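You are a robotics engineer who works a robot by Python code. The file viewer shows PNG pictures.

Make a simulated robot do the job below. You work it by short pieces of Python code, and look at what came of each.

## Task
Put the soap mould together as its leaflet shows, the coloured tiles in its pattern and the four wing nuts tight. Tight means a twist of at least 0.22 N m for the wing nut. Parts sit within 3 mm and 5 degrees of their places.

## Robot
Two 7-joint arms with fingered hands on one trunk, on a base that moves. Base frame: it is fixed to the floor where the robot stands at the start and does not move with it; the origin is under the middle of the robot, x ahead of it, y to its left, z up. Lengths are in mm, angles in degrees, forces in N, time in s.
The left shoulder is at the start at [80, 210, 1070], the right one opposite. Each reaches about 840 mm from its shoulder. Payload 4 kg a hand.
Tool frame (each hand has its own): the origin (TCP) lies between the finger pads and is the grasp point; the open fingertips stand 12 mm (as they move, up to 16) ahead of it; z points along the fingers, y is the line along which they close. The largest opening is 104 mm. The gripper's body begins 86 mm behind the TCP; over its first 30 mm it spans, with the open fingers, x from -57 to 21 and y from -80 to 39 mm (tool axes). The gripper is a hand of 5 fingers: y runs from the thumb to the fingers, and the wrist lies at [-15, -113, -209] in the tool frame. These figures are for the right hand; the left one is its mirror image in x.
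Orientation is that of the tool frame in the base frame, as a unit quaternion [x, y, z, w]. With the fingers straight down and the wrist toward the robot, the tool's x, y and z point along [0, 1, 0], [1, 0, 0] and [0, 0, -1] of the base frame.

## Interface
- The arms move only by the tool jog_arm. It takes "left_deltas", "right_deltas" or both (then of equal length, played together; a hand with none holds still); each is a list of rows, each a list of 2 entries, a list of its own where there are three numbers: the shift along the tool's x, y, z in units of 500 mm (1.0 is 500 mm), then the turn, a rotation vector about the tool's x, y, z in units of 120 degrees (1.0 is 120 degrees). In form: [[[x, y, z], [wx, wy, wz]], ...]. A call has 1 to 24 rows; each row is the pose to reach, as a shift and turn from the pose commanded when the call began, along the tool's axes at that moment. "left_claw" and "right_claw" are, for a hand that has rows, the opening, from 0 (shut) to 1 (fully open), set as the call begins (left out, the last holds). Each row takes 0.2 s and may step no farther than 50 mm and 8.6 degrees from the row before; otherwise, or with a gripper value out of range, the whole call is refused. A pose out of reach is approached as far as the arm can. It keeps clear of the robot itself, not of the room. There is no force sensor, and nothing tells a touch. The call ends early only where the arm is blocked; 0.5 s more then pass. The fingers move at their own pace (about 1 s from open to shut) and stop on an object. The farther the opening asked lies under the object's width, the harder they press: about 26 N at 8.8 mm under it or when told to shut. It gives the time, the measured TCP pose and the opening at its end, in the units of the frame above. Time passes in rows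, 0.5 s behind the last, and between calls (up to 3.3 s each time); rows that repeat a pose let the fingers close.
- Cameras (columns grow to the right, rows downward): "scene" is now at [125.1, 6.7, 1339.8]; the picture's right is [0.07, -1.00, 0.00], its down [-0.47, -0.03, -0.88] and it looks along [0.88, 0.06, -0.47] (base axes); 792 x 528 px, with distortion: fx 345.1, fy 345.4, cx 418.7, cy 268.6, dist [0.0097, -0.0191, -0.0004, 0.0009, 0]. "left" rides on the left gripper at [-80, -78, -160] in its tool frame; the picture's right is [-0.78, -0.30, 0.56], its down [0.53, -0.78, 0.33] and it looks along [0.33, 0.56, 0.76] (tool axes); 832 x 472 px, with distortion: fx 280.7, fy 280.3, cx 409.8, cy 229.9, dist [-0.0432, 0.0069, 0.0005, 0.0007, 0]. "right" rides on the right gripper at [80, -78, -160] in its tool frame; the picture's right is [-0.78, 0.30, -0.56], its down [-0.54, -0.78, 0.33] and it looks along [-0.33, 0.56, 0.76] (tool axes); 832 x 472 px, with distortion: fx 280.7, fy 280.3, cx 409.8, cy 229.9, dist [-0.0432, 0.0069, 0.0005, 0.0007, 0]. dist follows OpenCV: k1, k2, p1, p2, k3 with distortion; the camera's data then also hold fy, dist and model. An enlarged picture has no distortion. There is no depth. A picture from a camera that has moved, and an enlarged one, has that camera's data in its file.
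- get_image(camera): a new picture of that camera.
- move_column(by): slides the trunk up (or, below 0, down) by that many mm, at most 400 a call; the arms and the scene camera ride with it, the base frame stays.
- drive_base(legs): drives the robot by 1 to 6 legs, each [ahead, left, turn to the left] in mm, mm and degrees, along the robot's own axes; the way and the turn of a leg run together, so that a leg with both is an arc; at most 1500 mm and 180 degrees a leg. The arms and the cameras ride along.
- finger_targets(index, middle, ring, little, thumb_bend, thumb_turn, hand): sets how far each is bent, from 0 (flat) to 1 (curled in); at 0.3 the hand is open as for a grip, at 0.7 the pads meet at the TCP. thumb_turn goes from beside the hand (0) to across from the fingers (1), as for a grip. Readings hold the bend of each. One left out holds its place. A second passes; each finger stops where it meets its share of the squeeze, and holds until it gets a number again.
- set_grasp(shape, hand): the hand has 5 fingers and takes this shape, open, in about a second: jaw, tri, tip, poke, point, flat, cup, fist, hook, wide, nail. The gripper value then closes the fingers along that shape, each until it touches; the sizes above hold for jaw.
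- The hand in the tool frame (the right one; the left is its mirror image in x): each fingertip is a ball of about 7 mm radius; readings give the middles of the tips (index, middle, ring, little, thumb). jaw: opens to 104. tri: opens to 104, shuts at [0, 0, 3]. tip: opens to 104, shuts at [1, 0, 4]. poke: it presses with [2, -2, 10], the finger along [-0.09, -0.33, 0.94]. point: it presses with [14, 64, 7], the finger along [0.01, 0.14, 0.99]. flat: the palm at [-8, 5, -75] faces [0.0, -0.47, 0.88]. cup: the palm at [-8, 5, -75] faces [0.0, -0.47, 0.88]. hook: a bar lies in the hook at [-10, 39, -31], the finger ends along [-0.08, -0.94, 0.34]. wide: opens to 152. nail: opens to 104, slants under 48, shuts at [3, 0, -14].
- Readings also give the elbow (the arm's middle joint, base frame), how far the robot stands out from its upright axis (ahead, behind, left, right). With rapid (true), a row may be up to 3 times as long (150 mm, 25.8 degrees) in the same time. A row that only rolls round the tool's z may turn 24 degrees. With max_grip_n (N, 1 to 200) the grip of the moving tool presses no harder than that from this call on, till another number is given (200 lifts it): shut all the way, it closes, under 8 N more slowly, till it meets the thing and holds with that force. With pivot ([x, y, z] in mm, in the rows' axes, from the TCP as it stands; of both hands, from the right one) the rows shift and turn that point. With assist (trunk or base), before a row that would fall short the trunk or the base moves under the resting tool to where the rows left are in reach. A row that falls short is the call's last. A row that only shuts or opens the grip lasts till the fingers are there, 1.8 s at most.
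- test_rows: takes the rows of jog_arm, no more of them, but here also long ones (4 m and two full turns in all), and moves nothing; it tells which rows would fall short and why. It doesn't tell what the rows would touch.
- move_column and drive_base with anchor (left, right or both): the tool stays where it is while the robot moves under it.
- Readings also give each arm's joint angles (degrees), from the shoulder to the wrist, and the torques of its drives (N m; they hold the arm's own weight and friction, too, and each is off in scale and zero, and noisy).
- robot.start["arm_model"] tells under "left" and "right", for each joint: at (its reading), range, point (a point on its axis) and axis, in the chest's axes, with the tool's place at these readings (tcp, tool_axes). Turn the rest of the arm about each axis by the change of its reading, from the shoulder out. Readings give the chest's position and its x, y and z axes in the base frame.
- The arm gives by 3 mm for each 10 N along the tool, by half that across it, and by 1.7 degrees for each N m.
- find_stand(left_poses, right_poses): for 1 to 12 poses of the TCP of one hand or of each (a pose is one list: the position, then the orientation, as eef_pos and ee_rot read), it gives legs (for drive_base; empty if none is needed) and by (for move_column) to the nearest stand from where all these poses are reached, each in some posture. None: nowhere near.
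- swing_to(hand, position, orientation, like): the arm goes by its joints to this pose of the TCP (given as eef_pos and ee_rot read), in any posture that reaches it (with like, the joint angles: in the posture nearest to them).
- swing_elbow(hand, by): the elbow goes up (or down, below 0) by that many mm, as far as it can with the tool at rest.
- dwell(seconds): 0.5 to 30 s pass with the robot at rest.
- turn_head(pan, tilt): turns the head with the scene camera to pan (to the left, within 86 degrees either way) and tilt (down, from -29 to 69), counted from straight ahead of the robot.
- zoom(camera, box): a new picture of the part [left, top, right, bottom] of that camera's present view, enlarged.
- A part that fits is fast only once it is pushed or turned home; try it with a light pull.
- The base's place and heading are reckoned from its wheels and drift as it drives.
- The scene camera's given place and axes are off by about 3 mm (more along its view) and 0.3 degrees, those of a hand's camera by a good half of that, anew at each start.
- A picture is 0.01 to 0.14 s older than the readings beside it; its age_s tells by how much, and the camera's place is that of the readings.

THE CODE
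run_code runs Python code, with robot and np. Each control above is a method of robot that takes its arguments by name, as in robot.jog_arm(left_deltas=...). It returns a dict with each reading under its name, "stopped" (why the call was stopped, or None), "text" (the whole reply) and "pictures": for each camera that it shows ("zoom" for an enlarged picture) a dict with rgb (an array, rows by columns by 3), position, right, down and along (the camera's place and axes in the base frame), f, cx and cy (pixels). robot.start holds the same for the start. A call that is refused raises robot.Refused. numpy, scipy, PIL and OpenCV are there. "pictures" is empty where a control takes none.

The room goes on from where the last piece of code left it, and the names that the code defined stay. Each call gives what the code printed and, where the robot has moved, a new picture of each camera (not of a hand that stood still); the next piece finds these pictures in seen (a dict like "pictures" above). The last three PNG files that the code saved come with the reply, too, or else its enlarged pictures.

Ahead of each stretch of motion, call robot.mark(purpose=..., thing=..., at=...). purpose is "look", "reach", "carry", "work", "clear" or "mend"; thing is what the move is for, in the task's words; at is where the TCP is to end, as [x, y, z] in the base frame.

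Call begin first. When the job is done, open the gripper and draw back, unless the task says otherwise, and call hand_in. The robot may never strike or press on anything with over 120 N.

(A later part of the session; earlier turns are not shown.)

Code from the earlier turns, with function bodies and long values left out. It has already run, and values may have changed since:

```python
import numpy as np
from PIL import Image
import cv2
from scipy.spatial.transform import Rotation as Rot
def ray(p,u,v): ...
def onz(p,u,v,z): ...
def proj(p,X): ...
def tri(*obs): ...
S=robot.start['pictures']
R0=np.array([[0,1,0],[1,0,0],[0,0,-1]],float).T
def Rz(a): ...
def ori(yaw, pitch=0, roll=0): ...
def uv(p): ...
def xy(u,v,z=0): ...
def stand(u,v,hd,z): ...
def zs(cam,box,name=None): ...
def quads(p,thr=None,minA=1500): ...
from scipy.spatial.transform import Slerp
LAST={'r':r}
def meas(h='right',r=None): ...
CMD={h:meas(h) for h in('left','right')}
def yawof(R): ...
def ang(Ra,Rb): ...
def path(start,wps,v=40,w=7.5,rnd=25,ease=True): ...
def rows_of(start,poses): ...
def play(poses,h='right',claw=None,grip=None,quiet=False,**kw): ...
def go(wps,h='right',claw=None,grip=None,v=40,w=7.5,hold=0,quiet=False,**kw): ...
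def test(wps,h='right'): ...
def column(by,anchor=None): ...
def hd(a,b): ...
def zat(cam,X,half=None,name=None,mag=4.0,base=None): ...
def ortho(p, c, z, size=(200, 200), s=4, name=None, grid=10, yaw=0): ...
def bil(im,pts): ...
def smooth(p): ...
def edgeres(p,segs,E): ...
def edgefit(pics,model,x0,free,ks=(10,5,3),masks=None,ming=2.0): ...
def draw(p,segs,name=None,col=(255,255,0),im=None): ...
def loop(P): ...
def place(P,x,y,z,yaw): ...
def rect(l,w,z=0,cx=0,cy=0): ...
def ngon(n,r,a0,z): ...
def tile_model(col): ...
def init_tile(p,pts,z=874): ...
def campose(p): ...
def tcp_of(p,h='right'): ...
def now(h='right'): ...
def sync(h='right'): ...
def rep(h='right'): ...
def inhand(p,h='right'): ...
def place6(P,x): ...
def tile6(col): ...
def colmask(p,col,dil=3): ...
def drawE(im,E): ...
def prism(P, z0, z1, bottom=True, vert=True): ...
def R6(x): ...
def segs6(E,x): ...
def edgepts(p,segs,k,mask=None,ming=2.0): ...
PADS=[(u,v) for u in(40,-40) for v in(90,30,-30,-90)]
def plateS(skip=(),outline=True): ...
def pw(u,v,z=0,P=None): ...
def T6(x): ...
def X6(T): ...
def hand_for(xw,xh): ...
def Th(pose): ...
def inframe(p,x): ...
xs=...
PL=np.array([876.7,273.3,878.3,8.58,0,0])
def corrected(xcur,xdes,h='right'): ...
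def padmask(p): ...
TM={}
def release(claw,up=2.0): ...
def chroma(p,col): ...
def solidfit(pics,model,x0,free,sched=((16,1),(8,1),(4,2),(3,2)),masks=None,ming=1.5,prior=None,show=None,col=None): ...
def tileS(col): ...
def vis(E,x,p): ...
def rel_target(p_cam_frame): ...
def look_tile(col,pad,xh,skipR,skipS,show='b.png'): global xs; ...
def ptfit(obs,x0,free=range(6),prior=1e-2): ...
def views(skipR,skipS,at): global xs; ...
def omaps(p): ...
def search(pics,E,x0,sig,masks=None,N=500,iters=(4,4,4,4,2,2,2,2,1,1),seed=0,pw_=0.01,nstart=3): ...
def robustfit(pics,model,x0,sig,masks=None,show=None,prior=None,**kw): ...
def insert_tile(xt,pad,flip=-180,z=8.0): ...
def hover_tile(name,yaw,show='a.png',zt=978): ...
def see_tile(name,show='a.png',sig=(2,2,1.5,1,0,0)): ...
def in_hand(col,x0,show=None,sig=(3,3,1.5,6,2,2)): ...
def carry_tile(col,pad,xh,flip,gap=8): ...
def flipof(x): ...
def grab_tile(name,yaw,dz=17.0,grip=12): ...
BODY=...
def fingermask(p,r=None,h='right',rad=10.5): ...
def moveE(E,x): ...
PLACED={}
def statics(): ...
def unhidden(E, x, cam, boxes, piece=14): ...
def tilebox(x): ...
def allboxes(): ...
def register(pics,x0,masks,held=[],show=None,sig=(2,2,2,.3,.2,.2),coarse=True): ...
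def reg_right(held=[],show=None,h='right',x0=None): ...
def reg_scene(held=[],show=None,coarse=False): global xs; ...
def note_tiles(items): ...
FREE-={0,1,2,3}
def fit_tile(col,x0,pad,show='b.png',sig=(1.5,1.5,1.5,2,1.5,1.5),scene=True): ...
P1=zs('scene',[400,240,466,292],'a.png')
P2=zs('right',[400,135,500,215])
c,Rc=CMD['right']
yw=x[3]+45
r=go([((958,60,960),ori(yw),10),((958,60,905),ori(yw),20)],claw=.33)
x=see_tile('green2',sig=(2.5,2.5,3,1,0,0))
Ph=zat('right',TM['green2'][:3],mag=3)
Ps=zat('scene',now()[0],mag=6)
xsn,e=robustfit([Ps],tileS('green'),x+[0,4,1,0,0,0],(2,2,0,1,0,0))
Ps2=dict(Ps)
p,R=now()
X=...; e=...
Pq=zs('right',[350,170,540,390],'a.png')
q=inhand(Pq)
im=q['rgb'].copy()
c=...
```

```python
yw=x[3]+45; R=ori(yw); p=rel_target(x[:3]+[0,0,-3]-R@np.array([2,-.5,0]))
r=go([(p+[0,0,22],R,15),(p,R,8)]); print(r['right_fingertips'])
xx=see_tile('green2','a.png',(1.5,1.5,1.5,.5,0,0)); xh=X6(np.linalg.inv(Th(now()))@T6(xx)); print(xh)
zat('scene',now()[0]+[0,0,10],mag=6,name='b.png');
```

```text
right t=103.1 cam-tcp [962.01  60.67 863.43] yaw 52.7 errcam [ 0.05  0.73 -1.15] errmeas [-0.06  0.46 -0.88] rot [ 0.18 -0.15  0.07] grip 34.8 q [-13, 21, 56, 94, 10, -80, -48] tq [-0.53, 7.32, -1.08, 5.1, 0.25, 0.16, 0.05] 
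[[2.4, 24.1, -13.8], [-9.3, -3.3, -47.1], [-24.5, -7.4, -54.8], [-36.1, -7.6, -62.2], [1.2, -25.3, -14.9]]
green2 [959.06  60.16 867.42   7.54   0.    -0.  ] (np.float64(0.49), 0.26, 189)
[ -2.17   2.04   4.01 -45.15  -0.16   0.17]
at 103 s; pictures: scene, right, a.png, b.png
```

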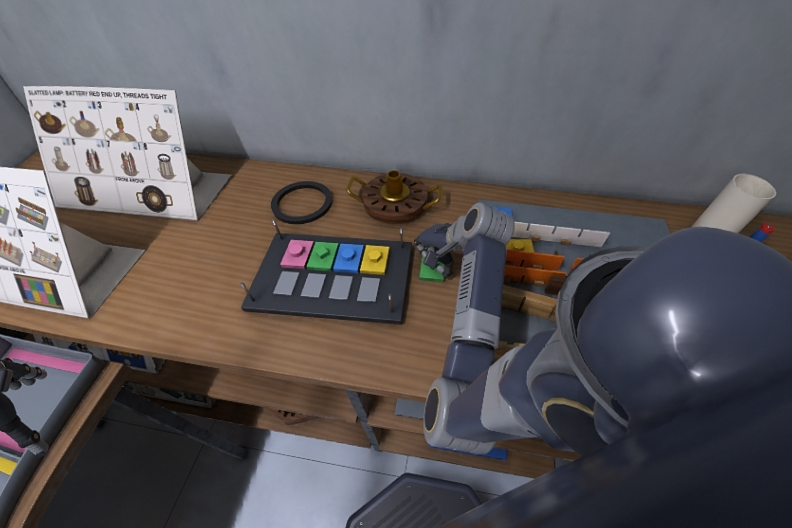

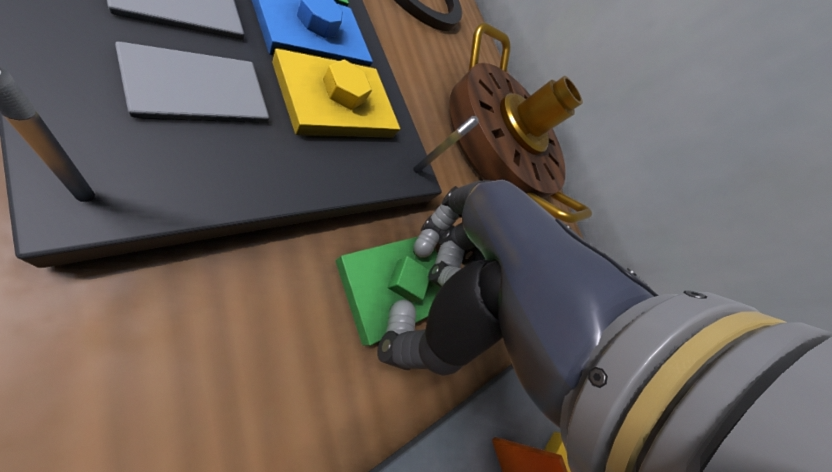

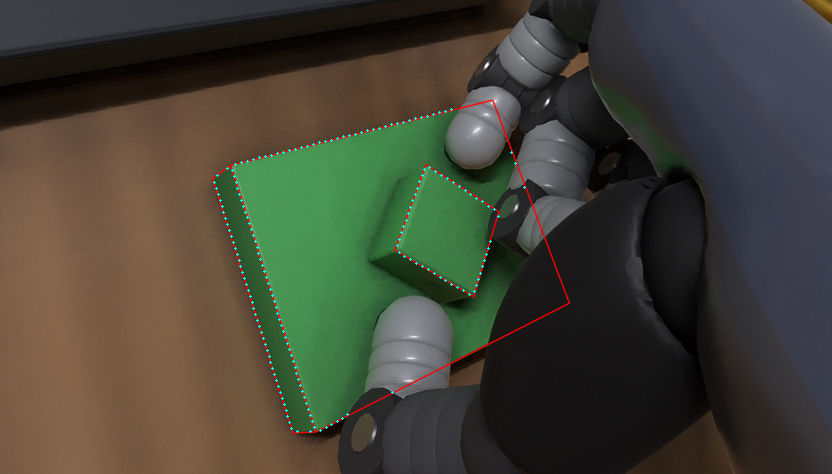

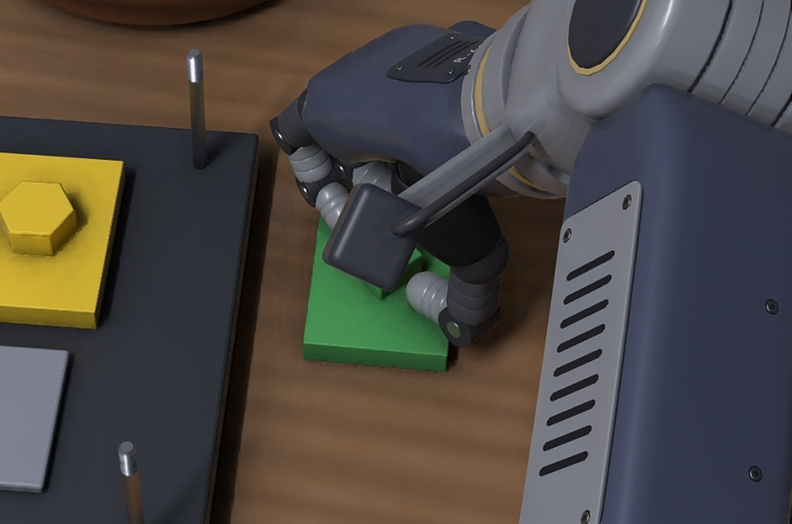

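```python
c,Rc=CMD['right']
r=play([(c+[0,0,.6]+Rc@[0,-1,0],Rc)]*3,claw=0,grip=18); print(r['right_fingertips'])
r=go([(CMD['right'][0]+[0,0,16],None,8),(CMD['right'][0]+[0,0,90],None,30)]); print(r['right_fingertips'])
def fingermask(p,r=None,h='right',rad=7.5):
    r=r or LAST['r']; q=inhand(p,h); m=np.ones(p['rgb'].shape[:2],np.uint8); sx=1 if h=='right' else -1
    nail=r[h+'_shape']=='nail'
    for i,t in enumerate(r[h+'_fingertips']):
        t=np.array(t)
        if i in(2,3) and t[2]<-30: continue
        if i==1 and t[2]<-30: pts=[t,np.array([-9*sx,8,-33]),np.array([-9*sx,30,-38])]; rs=[8,9,9]
        elif i<4: pts=[t,t+[0,13,-12],t+[0,26,-30]] if nail else [t,t+[0,8,-22],t+[-2*sx,16,-50]]; rs=[rad,rad+2,rad+4]
        elif nail: pts=[t,t+[0,-23,-5],t+[-2*sx,-24,-45],t+[-2*sx,-14,-80]]; rs=[rad+1.5,rad+3,rad+5,rad+14]
        else: pts=[t+[0,-1,2],t+[0,-8,-22],t+[-2*sx,-14,-45],t+[-2*sx,-14,-90]]; rs=[rad+1,rad+3,rad+8,rad+14]
        for k in range(len(pts)-1):
            for s in np.linspace(0,1,8):
                X=R0@(pts[k]*(1-s)+pts[k+1]*s); c=proj(q,X)[0]; rr=(rs[k]*(1-s)+rs[k+1]*s)*q['f']/((X-q['position'])@q['along'])
                cv2.circle(m,(int(c[0]),int(c[1])),int(rr),0,-1)
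    b=dict(S[h])
    for k in('position','right','down','along'): b[k]=p[k]
    poly=BODY if h=='right' else np.c_[832-BODY[:,0]-2,BODY[:,1]]
    pts=np.array([proj(p,np.array(p['position'])+100*ray(b,*v)[1])[0] for v in poly])
    cv2.fillPoly(m,[np.round(pts).astype(np.int32)],0); return m
def in_hand(col,x0,show=None,sig=(3,3,1.5,5,3,3)):
    P=zat('right',now()[0]+[0,0,x0[2]],mag=2.8); q=inhand(P); m=fingermask(P,rad=7.5)
    x,e=robustfit([q],tileS(col),x0,sig,[m],show,prior=[.05,.05,.3,.05,.2,.2])
    print('in hand',x,e); return x
xh=in_hand('green',xh,'c.png')
```

```text
right t=104.1 cam-tcp [961.13  60.76 865.21] yaw 52.7 errcam [-0.23  1.62  0.03] errmeas [-1.26 -0.54 -1.38] rot [ 0.12 -0.04  0.05] grip 17.6 q [-13, 20, 56, 95, 10, -81, -48] tq [0.24, 8.51, -1.32, 5.33, 0.23, 0.39, -0.03] 
[[3.1, 13.7, -13.2], [-9.3, -3.3, -47.1], [-24.5, -7.4, -54.8], [-36.1, -7.6, -62.2], [2.1, -18.9, -15.0]]
right t=105.7 cam-tcp [960.74  59.36 955.43] yaw 52.7 errcam [-0.62  0.22  0.25] errmeas [-0.96  0.26 -0.58] rot [ 0.01 -0.12  0.05] grip 14.9 q [-9, 32, 52, 103, 2, -97, -47] tq [0.3, 10.9, -2.18, 4.72, 0.45, 0.42, 0.01] 
[[3.9, 15.5, -13.5], [-8.9, -3.8, -58.5], [-25.3, -5.0, -65.3], [-37.0, -5.6, -70.8], [2.9, -16.5, -14.6]]
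in hand [ -0.49   2.14   2.69 -44.46   0.08  -0.1 ] (np.float64(0.46), 0.15, 156)
at 106 s; pictures: scene, right, c.png
```

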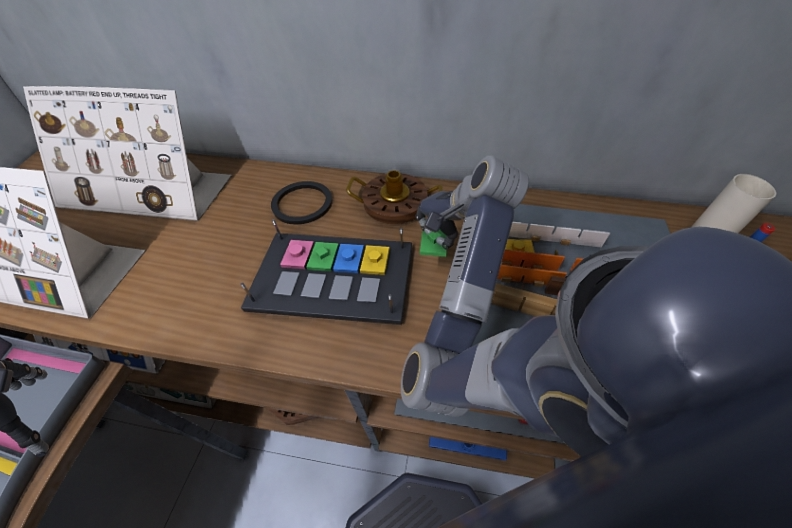

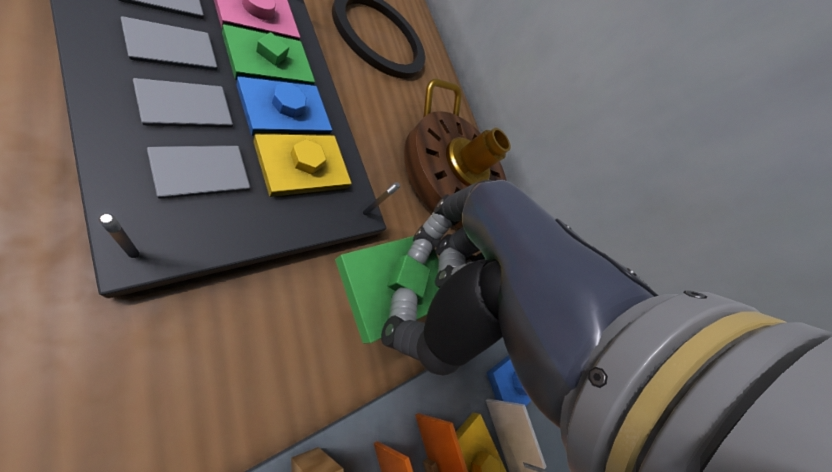

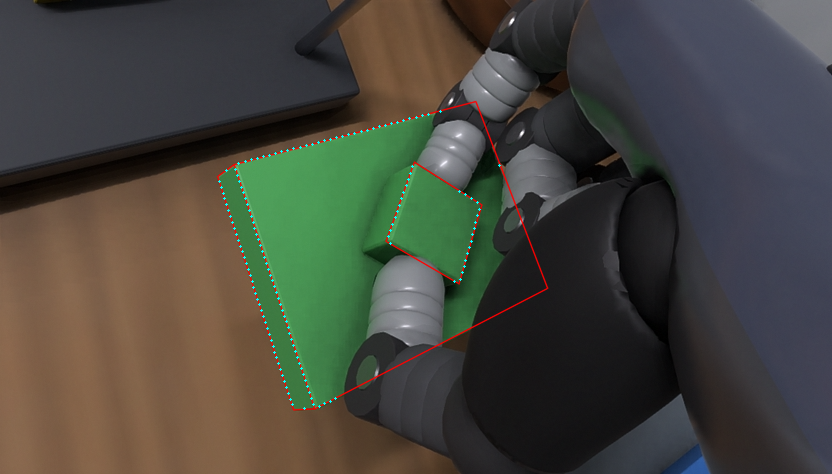

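```python
p,R=hand_for(np.r_[pw(-40,-90,20),PL[3],0,0],xh); p=p+np.array([1,-1,-.3])
robot.mark(purpose='carry',thing='green tile',at=[round(p[0]),round(p[1]),886])
r=go([(p+[8,-8,52],R),(p+[0,0,25],R),(p,R,20)],v=35); print(r['right_fingertips'])
xh=in_hand('green',xh,'c.png'); x0=X6(np.linalg.inv(T6(PL))@Th(now())@T6(xh))
def fit_tile(col,x0,pad,show='b.png',sig=(1.5,1.5,1.5,2,1.5,1.5),scene=True):
    held=[(np.array(x0,float),[-40,-30,-12],[40,30,2])]
    xr,e1=reg_right(held,'a.png'); F3=zat('right',xr[:3]+R6(xr)@np.array(x0[:3],float),mag=2.8); pics=[inframe(F3,xr)];ms=[fingermask(F3,rad=7)]
    if scene:
        _,e2=reg_scene(held); pics.append(inframe(zat('scene',xs[:3]+R6(xs)@np.array(x0[:3],float),mag=6),xs)); ms.append(None); print('S',xs,e2)
    xt,e=robustfit(pics,tileS(col),x0,sig,ms,show)
    print('R',xr,e1);print('tile',xt,e,'| in hand',X6(np.linalg.inv(Th(now()))@T6(xr)@T6(xt))); return xt
xt=fit_tile('green',x0,7)
```

```text
right t=107.8 cam-tcp [852.99 178.55 895.27] yaw 53.1 errcam [-0.59  2.11 -0.04] errmeas [-2.08  1.76 -0.51] rot [ 0.02 -0.19  0.01] grip 14.9 q [-39, 15, 48, 104, -2, -78, -16] tq [-0.41, 7.37, -1.13, 6.09, 0.11, 0.83, 0.05] 
[[3.9, 15.5, -13.5], [-8.9, -3.8, -58.5], [-25.3, -5.0, -65.3], [-37.0, -5.6, -70.8], [2.9, -16.5, -14.6]]
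in hand [ -0.57   2.19   2.67 -44.49  -0.02   0.29] (np.float64(0.48), 0.16, 157)
S [875.95 276.86 880.76   9.     0.08  -0.2 ] (0.0, 0.1, 309)
R [878.33 272.38 879.53   8.6    0.24  -0.08] (0.26, 0.07, 343)
tile [-41.02 -87.74  18.96  -0.14  -0.59   0.18] (np.float64(0.42), 0.17, 274) | in hand [ -0.58   2.2    2.8  -44.59  -0.26   0.19]
at 108 s; pictures: scene, right, c.png, a.png, b.png
```

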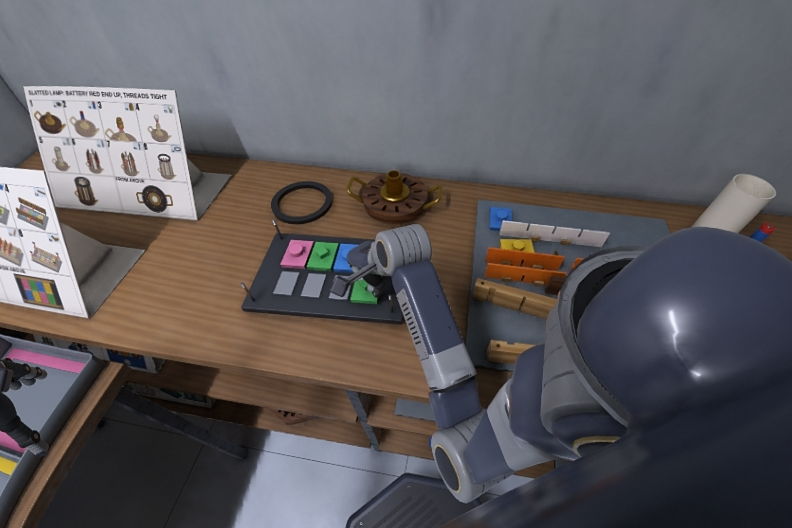

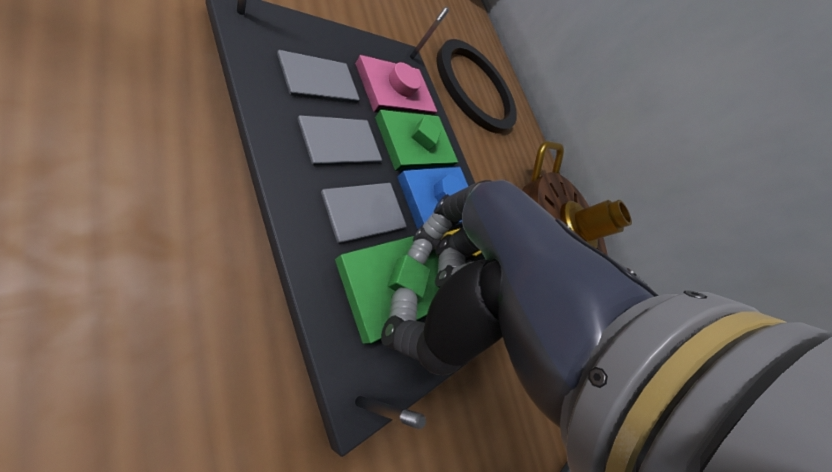

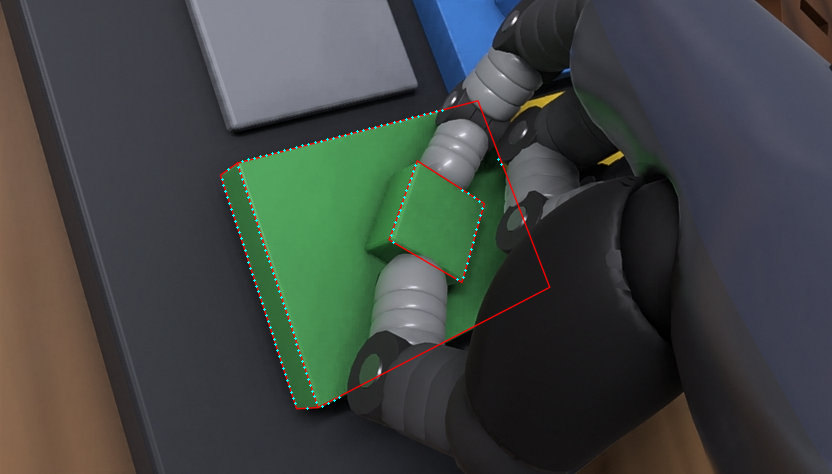

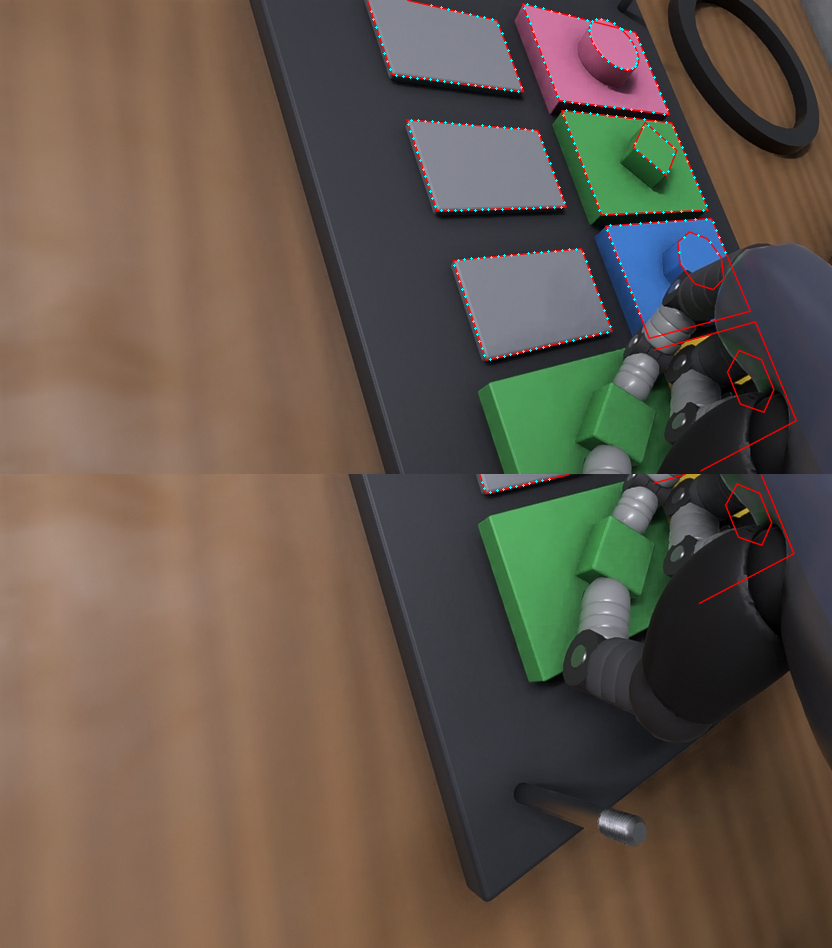

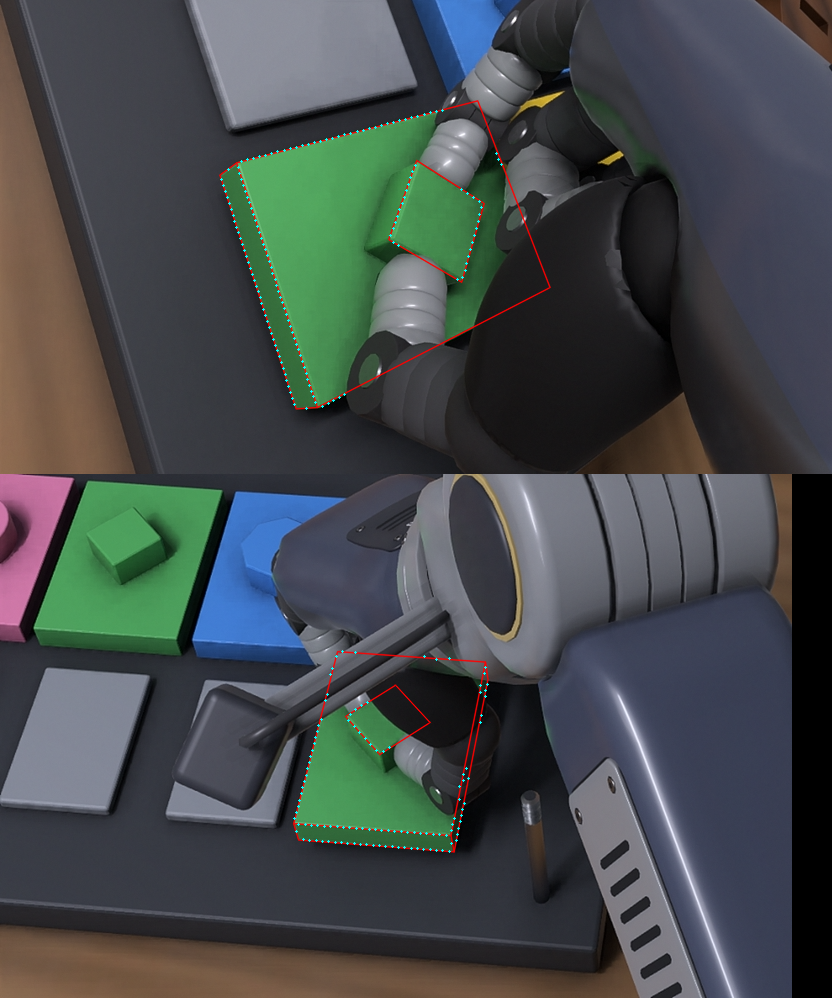

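```python
insert_tile(xt,7,flipof(xt),z=8)
xt=fit_tile('green',[-40,-90,11,0,0,0],7,sig=(1.5,1.5,2,3,2,2))
```

```text
right t=108.7 cam-tcp [853.6  176.96 884.79] yaw 53.2 errcam [-1.34  2.56  0.48] errmeas [-1.54  2.51  0.89] rot [-0.06  0.07 -0.  ] grip 14.9 q [-39, 14, 48, 103, 0, -76, -16] tq [0.87, 5.72, 0.08, 4.77, -0.39, 0.43, -0.06] 
[[3.9, 15.5, -13.5], [-8.9, -3.8, -58.5], [-25.3, -5.0, -65.3], [-37.0, -5.6, -70.8], [2.9, -16.5, -14.6]]
S [875.95 276.79 880.62   8.99   0.1   -0.22] (0.0, 0.1, 322)
R [877.38 273.28 878.18   8.66   0.26  -0.05] (0.24, 0.08, 312)
tile [-39.95 -90.44  10.03  -0.03   0.06  -0.45] (np.float64(0.4), 0.14, 273) | in hand [ -0.56   2.21   2.96 -44.55  -0.14  -0.5 ]
at 109 s; pictures: scene, right, a.png, b.png
```

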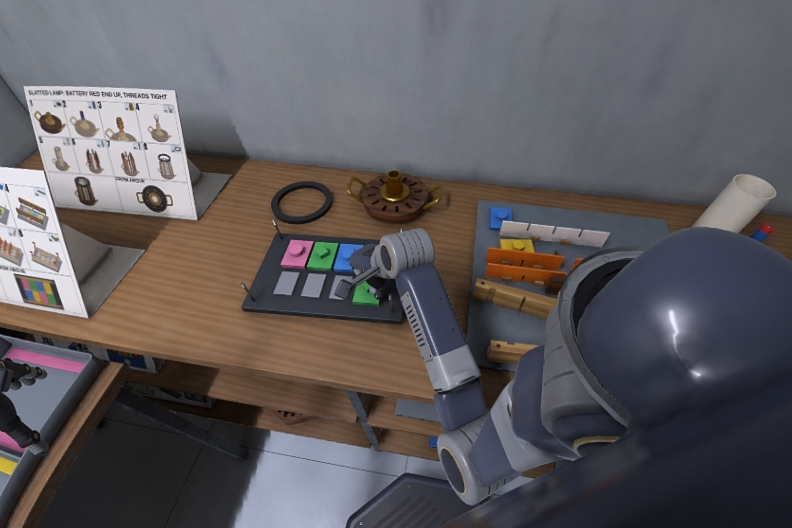

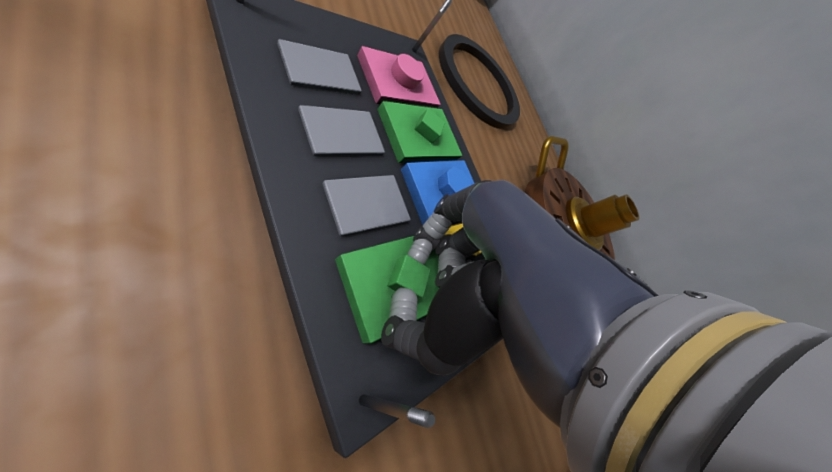

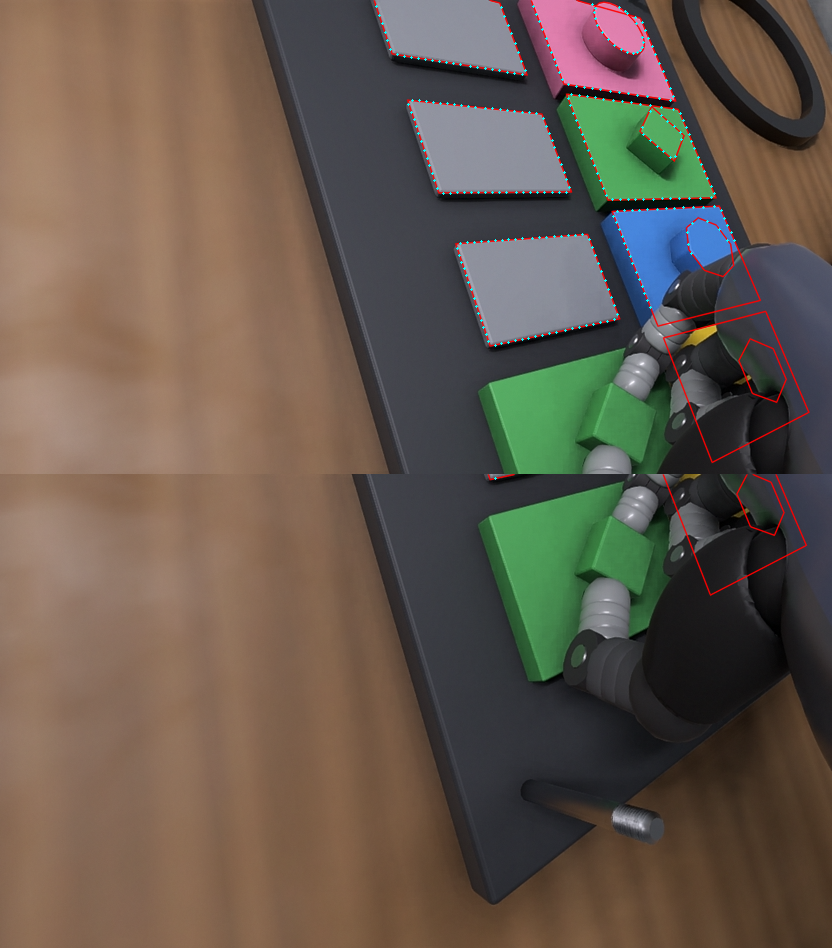

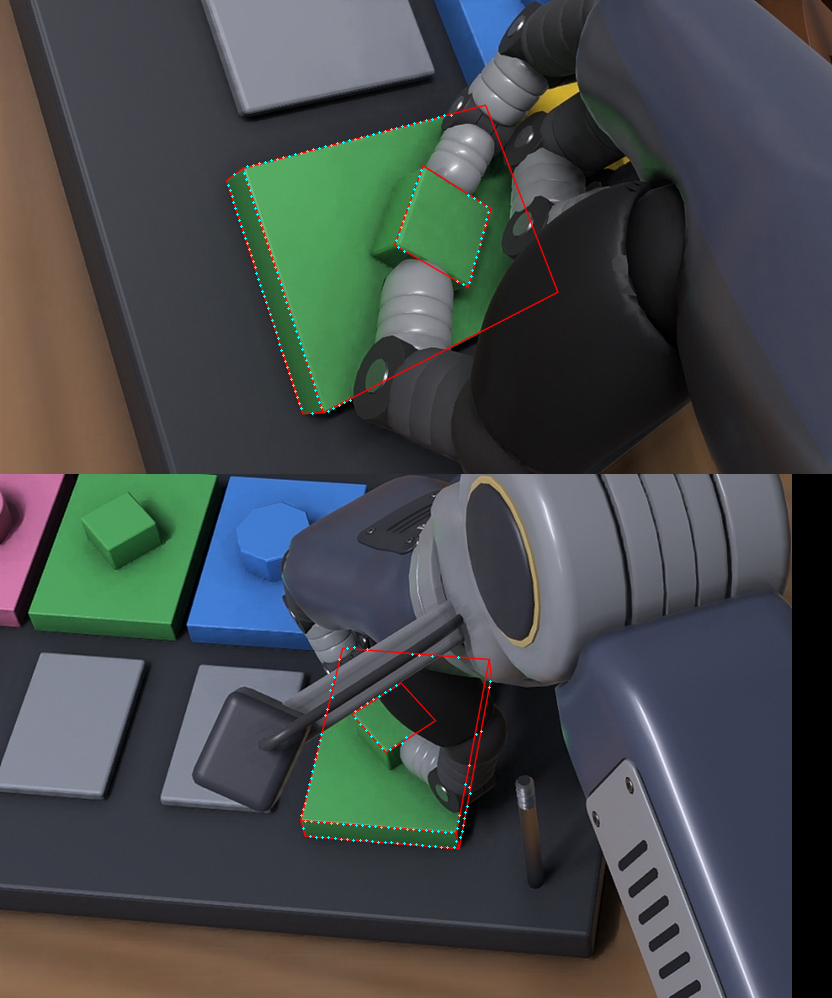

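```python
FREE.discard(7); PLACED[7]=('green',np.r_[xt[:2],10.15,xt[3],0,0])
robot.mark(purpose='clear',thing='green tile',at=[854,177,996])
release(.33,1.5)
r=column(110); rep()
def sbox():
    b=robot.get_image(camera='scene')['pictures']['scene']; P=proj(b,[pw(u,v,z) for u in(-108,108) for v in(-168,168) for z in(0,60)])
    return [*(P.min(0)-3),*(P.max(0)+3)]
SBOX=sbox(); print(SBOX)
OPEN={'yellow':.37,'blue':.385,'green':.33,'pink':.40}
NOFF=np.array([2.3,-.6,-3.0])
def hover_tile(name,R,show='a.png',zt=975,lift=True):
    col=name[:-1]; x=TM[name]; p=np.array([x[0],x[1],878+30])-R@NOFF
    robot.mark(purpose='reach',thing=col+' tile',at=[round(x[0]),round(x[1]),875])
    c,Rc=CMD['right']; sl=Slerp([0,1],Rot.from_matrix([Rc,R]))
    w=[(c+[0,0,30],Rc,25),(np.r_[c[:2]+.06*(p-c)[:2],zt],sl(.08).as_matrix())] if lift else []
    w+=[(np.r_[p[:2]+.06*(c-p)[:2],zt-8],sl(.97).as_matrix()),(p+[0,0,25],R),(p,R,25)]
    test(w); go(w,v=48,w=8.3,claw=OPEN[col])
    return see_tile(name,show,sig=(2.5,2.5,1.5,1,0,0))
def grab_tile(name,R,grip=18,dz=3.2):
    x=TM[name]; off=NOFF.copy(); off[2]=-dz; p=rel_target(x[:3]-R@off)
    go([(p+[0,0,20],R,14),(p,R,8)])
    xx=see_tile(name,None,(1.5,1.5,1.5,.5,0,0))
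    xh=X6(np.linalg.inv(Th(now()))@T6(xx)); d=xx[:3]-R@off-now()[0]; print('before closing, in hand',xh,'off',d)
    if np.hypot(*d[:2])>3.5 or abs(d[2])>2.5: raise RuntimeError('off')
    c=CMD['right']; d[2]=max(d[2],-.5)
    r=play([(c[0]+d*[.8,.8,.6],c[1])]*3,claw=0,grip=grip); print(r['right_fingertips'])
    return in_hand(name[:-1],xh,'c.png')
Rg=ori(30); x=hover_tile('pink2',Rg,lift=False)
```

```text
right t=111.5 cam-tcp [853.69 176.13 995.42] yaw 53.1 errcam [-1.25  1.74 -0.39] errmeas [-1.04  1.21 -2.01] rot [-0.26  0.08 -0.03] grip 35.6 q [-40, 14, 49, 103, 0, -76, -16] tq [0.07, 7.85, -0.89, 6.56, 0.0, 0.58, -0.02] 
[np.float64(248.0390035158289), np.float64(243.256920546288), np.float64(417.37024170776033), np.float64(349.1008130854354)]
every row is in reach
right fingertips at the last pose, as now bent (base frame): [[902.0, -422.0, 918.0], [884.0, -446.0, 951.0], [888.0, -462.0, 959.0], [893.0, -472.0, 966.0], [859.0, -447.0, 919.0]]
right t=115.1 cam-tcp [ 881.48 -435.29  905.42] yaw 30.4 errcam [-0.89  1.88  0.42] errmeas [-1.27  0.97  0.4 ] rot [ 0.13 -0.05  0.39] grip 42.0 q [-31, -48, 96, 64, 86, -64, -76] tq [0.19, -9.86, 3.72, 4.59, 0.45, 0.21, 0.08] 
pink2 [ 881.89 -434.58  877.66   34.87   -0.      0.  ] (np.float64(0.58), 0.17, 218)
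at 115 s; pictures: scene, right, left, a.png
```

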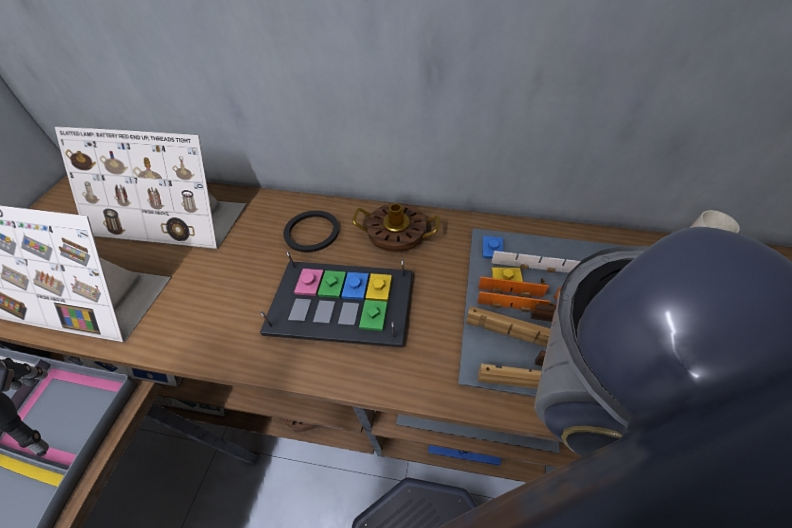

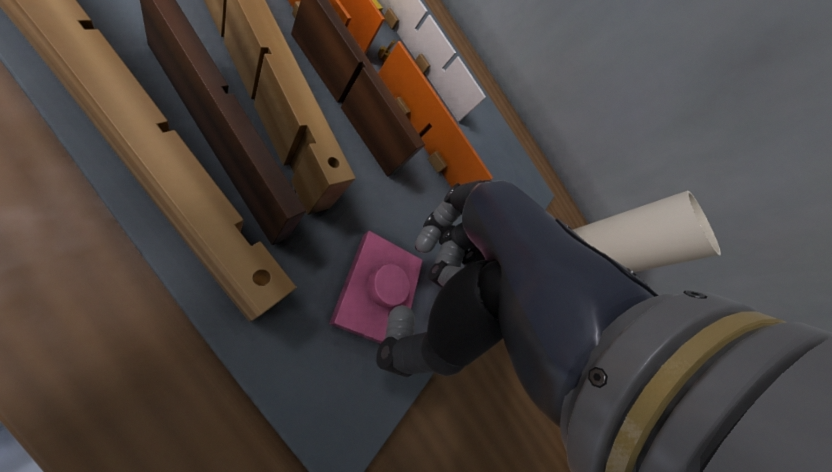

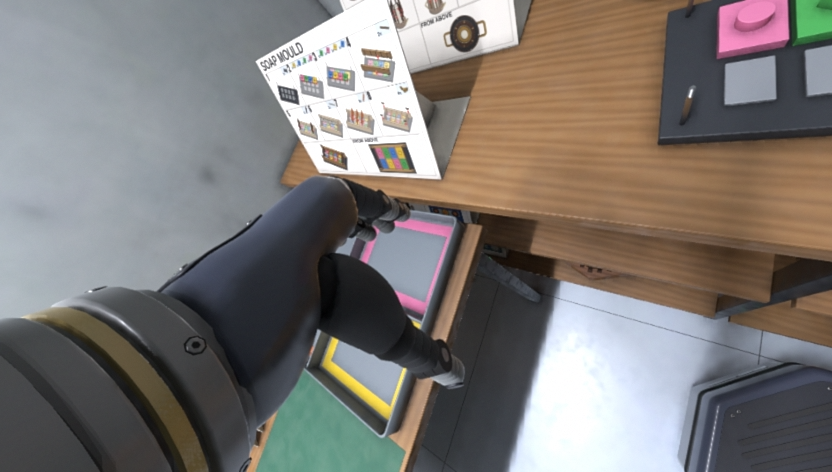

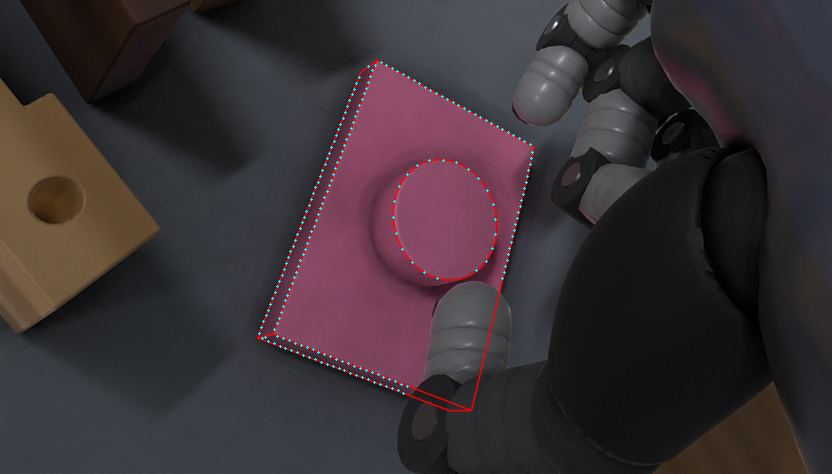

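```python
W0=robot.get_image(camera='right')['pictures']['right']; W1=zs('right',[130,130,430,330],'a.png'); W2=zs('right',[0,0,330,190],'b.png'); W3=zs('right',[230,0,510,190])
xh=grab_tile('pink2',Rg)
p,R=hand_for(np.r_[pw(-40,-30,20),PL[3],0,0],xh)
test([((882,-435,975),Rg),((900,-100,985),ori(18)),(p+[0,0,75],R),(p,R)])
```

```text
right t=116.7 cam-tcp [ 883.65 -438.43  872.33] yaw 30.2 errcam [-0.81 -0.28 -1.72] errmeas [-2.45  0.15 -1.04] rot [ 0.11 -0.1   0.24] grip 42.1 q [-34, -46, 97, 58, 87, -62, -81] tq [0.12, -9.77, 3.04, 4.24, 0.32, -0.08, 0.06] 
pink2 [ 882.02 -436.48  876.52   34.8    -0.      0.  ] (np.float64(0.39), 0.25, 179)
before closing, in hand [-0.41  2.51  4.2   4.56 -0.03  0.14] off [0.04 0.26 1.  ]
right t=118.0 cam-tcp [ 883.07 -437.13  873.34] yaw 30.3 errcam [-1.42  0.81 -1.3 ] errmeas [-0.69 -0.56 -0.64] rot [0.08 0.01 0.28] grip 27.0 q [-34, -46, 97, 58, 87, -62, -81] tq [-0.14, -10.45, 3.54, 4.38, 0.48, 0.03, 0.01] 
[[3.0, 13.7, -14.5], [-9.2, -4.3, -47.1], [-25.2, -6.7, -55.1], [-35.6, -8.2, -61.7], [1.4, -27.9, -15.0]]
in hand [-6.88  3.73  4.    4.36 -0.61 -0.13] (np.float64(0.39), 0.09, 171)
every row is in reach
right fingertips at the last pose, as now bent (base frame): [[862.0, 239.0, 908.0], [845.0, 225.0, 941.0], [843.0, 209.0, 949.0], [843.0, 198.0, 956.0], [820.0, 235.0, 909.0]]
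at 118 s; pictures: scene, right, a.png, b.png, c.png
```

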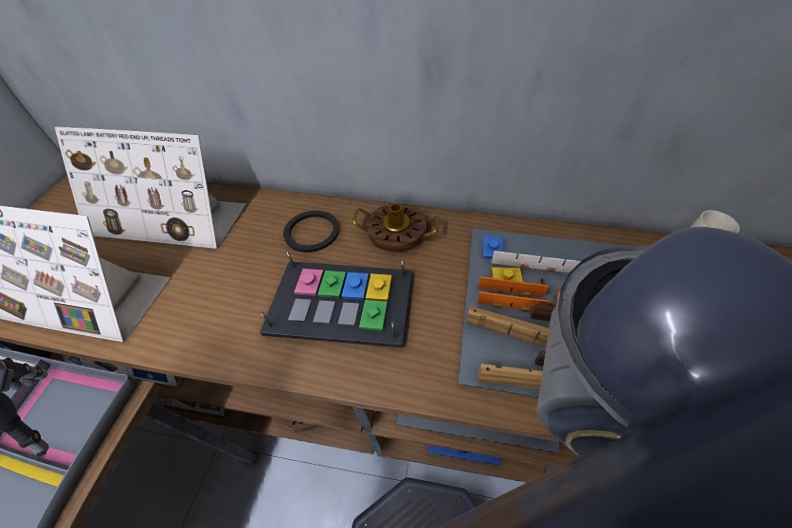

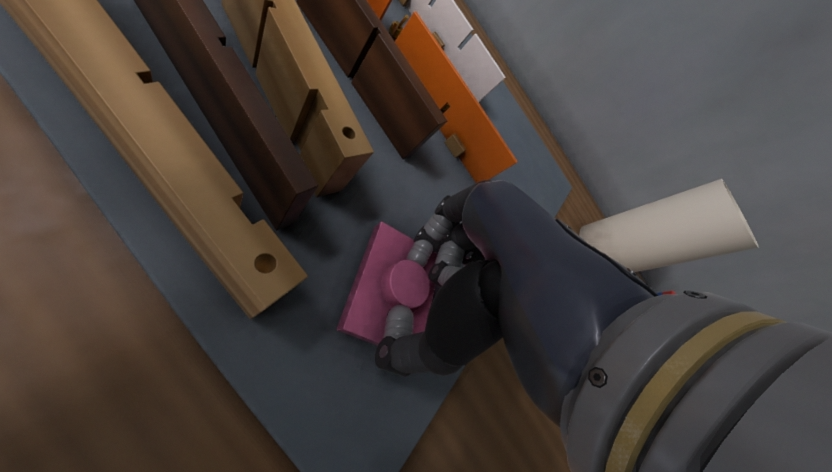

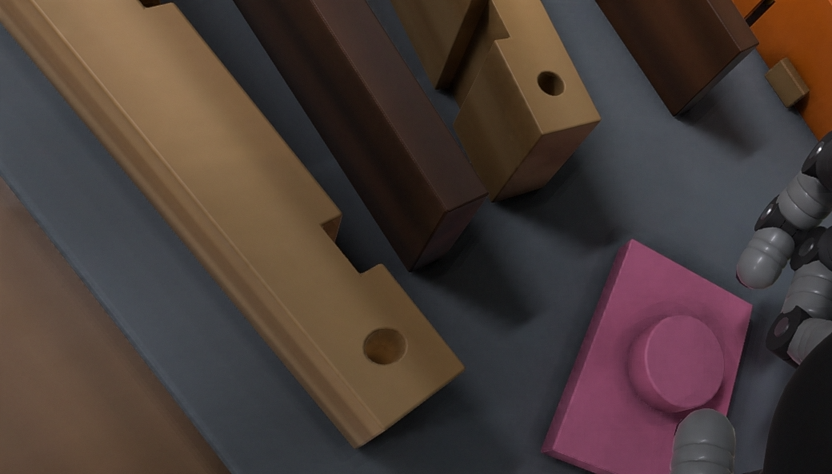

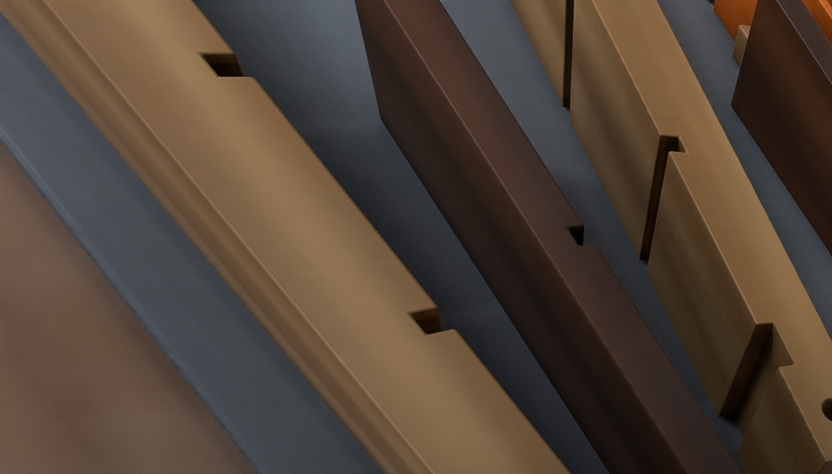

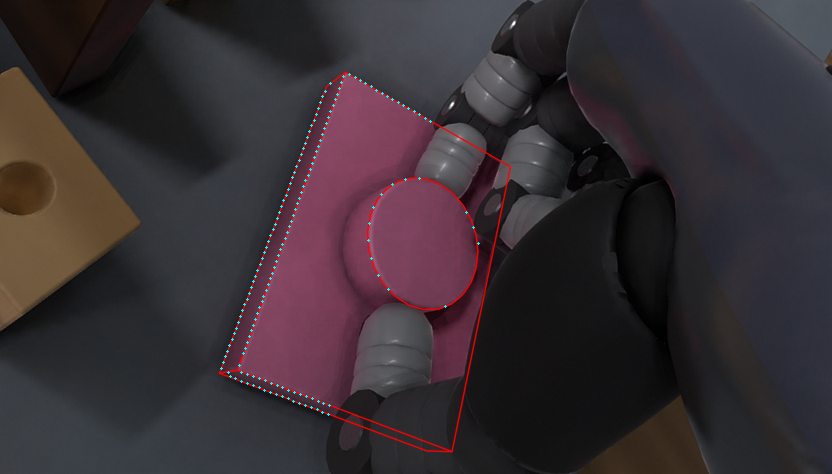

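```python
def lift_check(col,xh,z=965):
    c,Rc=CMD['right']
    r=go([(c+[0,0,6],Rc,3),(c+[0,0,16],Rc,8),(np.r_[c[:2],z],Rc,32)]); print(r['right_fingertips'])
    return in_hand(col,xh*[.5,1,1,1,1,1],'c.png',sig=(4,2,1.5,5,3,3))
robot.mark(purpose='carry',thing='pink tile',at=[848,234,886])
xh=lift_check('pink',xh)
```

```text
right t=119.9 cam-tcp [ 883.69 -435.28  963.7 ] yaw 30.3 errcam [-0.8   2.66 -1.3 ] errmeas [-1.69  2.34 -2.4 ] rot [ 0.02 -0.06  0.34] grip 20.9 q [-30, -53, 97, 72, 86, -68, -68] tq [-0.58, -10.21, 4.73, 3.98, 0.63, 0.22, -0.01] 
[[1.7, 17.3, -13.3], [-8.8, -2.2, -58.7], [-24.7, -4.8, -65.2], [-36.6, -6.2, -70.0], [3.8, -22.2, -14.1]]
in hand [-2.09  3.63  1.42  0.15  2.51 -0.82] (np.float64(0.36), 0.13, 166)
at 120 s; pictures: scene, right, c.png
```

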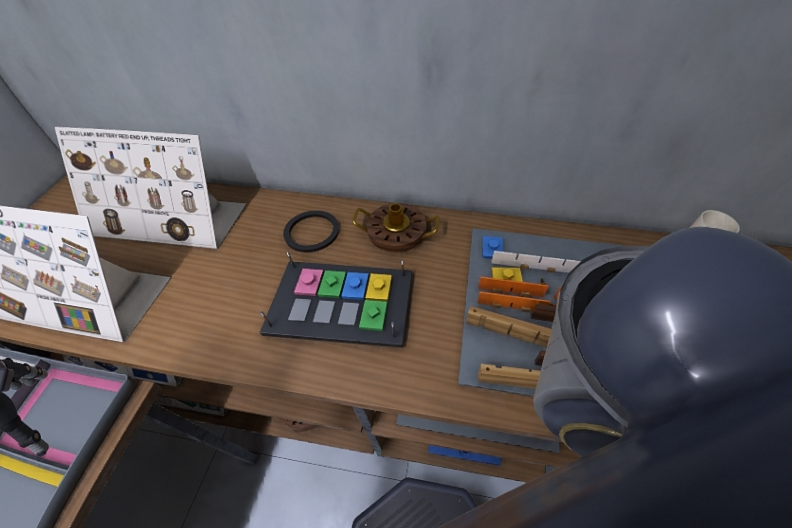

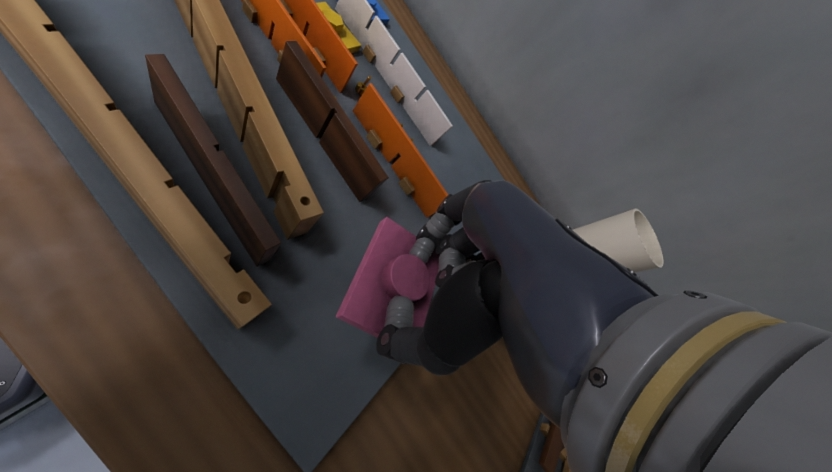

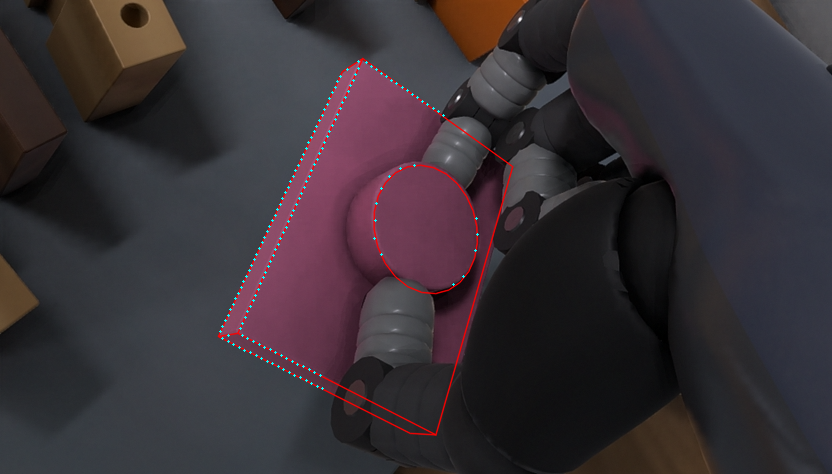

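```python
def carry_tile(col,pad,xh,flip,gap=6,via=None,v=40,off=(1,-1.5,.3)):
    u,v_=PADS[pad]
    p,R=hand_for(np.r_[pw(u,v_,4+gap+10.3),PL[3]+flip,0,0],xh); p=p+off
    c,Rc=CMD['right']; sl=Slerp([0,1],Rot.from_matrix([Rc,R])); print('yaw',yawof(Rc),'->',yawof(R))
    robot.mark(purpose='carry',thing=col+' tile',at=[round(p[0]),round(p[1]),886])
    w=[(np.r_[(c+p)[:2]/2 if via is None else via,975],sl(.5).as_matrix()),(np.r_[p[:2]+.05*(c-p)[:2],965],R),(p+[0,0,30],R),(p,R,22)]
    test(w); r=go(w,v=v,w=7); print(r['right_fingertips'])
    xh=in_hand(col,xh,'c.png',sig=(1.5,1.5,1.5,3,3,3))
    return X6(np.linalg.inv(T6(PL))@Th(now())@T6(xh))
x0=carry_tile('pink',6,xh,0,via=(910,-100))
xt=fit_tile('pink',x0,6,scene=False)
```

```text
yaw 29.999999999999986 -> 8.389045823270155
every row is in reach
right fingertips at the last pose, as now bent (base frame): [[861.0, 239.0, 910.0], [844.0, 227.0, 957.0], [844.0, 211.0, 963.0], [845.0, 199.0, 969.0], [823.0, 234.0, 911.0]]
right t=125.2 cam-tcp [845.18 234.34 898.86] yaw 8.4 errcam [-0.03  1.52  1.25] errmeas [-0.91 -0.12  0.59] rot [ 0.16 -0.07 -0.03] grip 20.9 q [-39, 22, 30, 72, -41, -71, 56] tq [0.16, 10.0, -0.96, 6.9, -0.69, 0.28, 0.0] 
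[[1.7, 17.3, -13.3], [-8.8, -2.2, -58.7], [-24.7, -4.8, -65.2], [-36.6, -6.2, -70.0], [1.3, -21.4, -14.0]]
in hand [-2.36  3.58  2.37  3.17 -1.41  0.38] (np.float64(0.41), 0.07, 171)
R [878.28 272.68 878.64   8.52   0.15  -0.27] (0.28, 0.18, 473)
tile [-40.62 -29.3   22.7    3.    -3.88   1.47] (np.float64(0.41), 0.06, 171) | in hand [-2.36  3.56  2.34  3.18 -1.42  0.34]
at 125 s; pictures: scene, right, c.png, a.png, b.png
```

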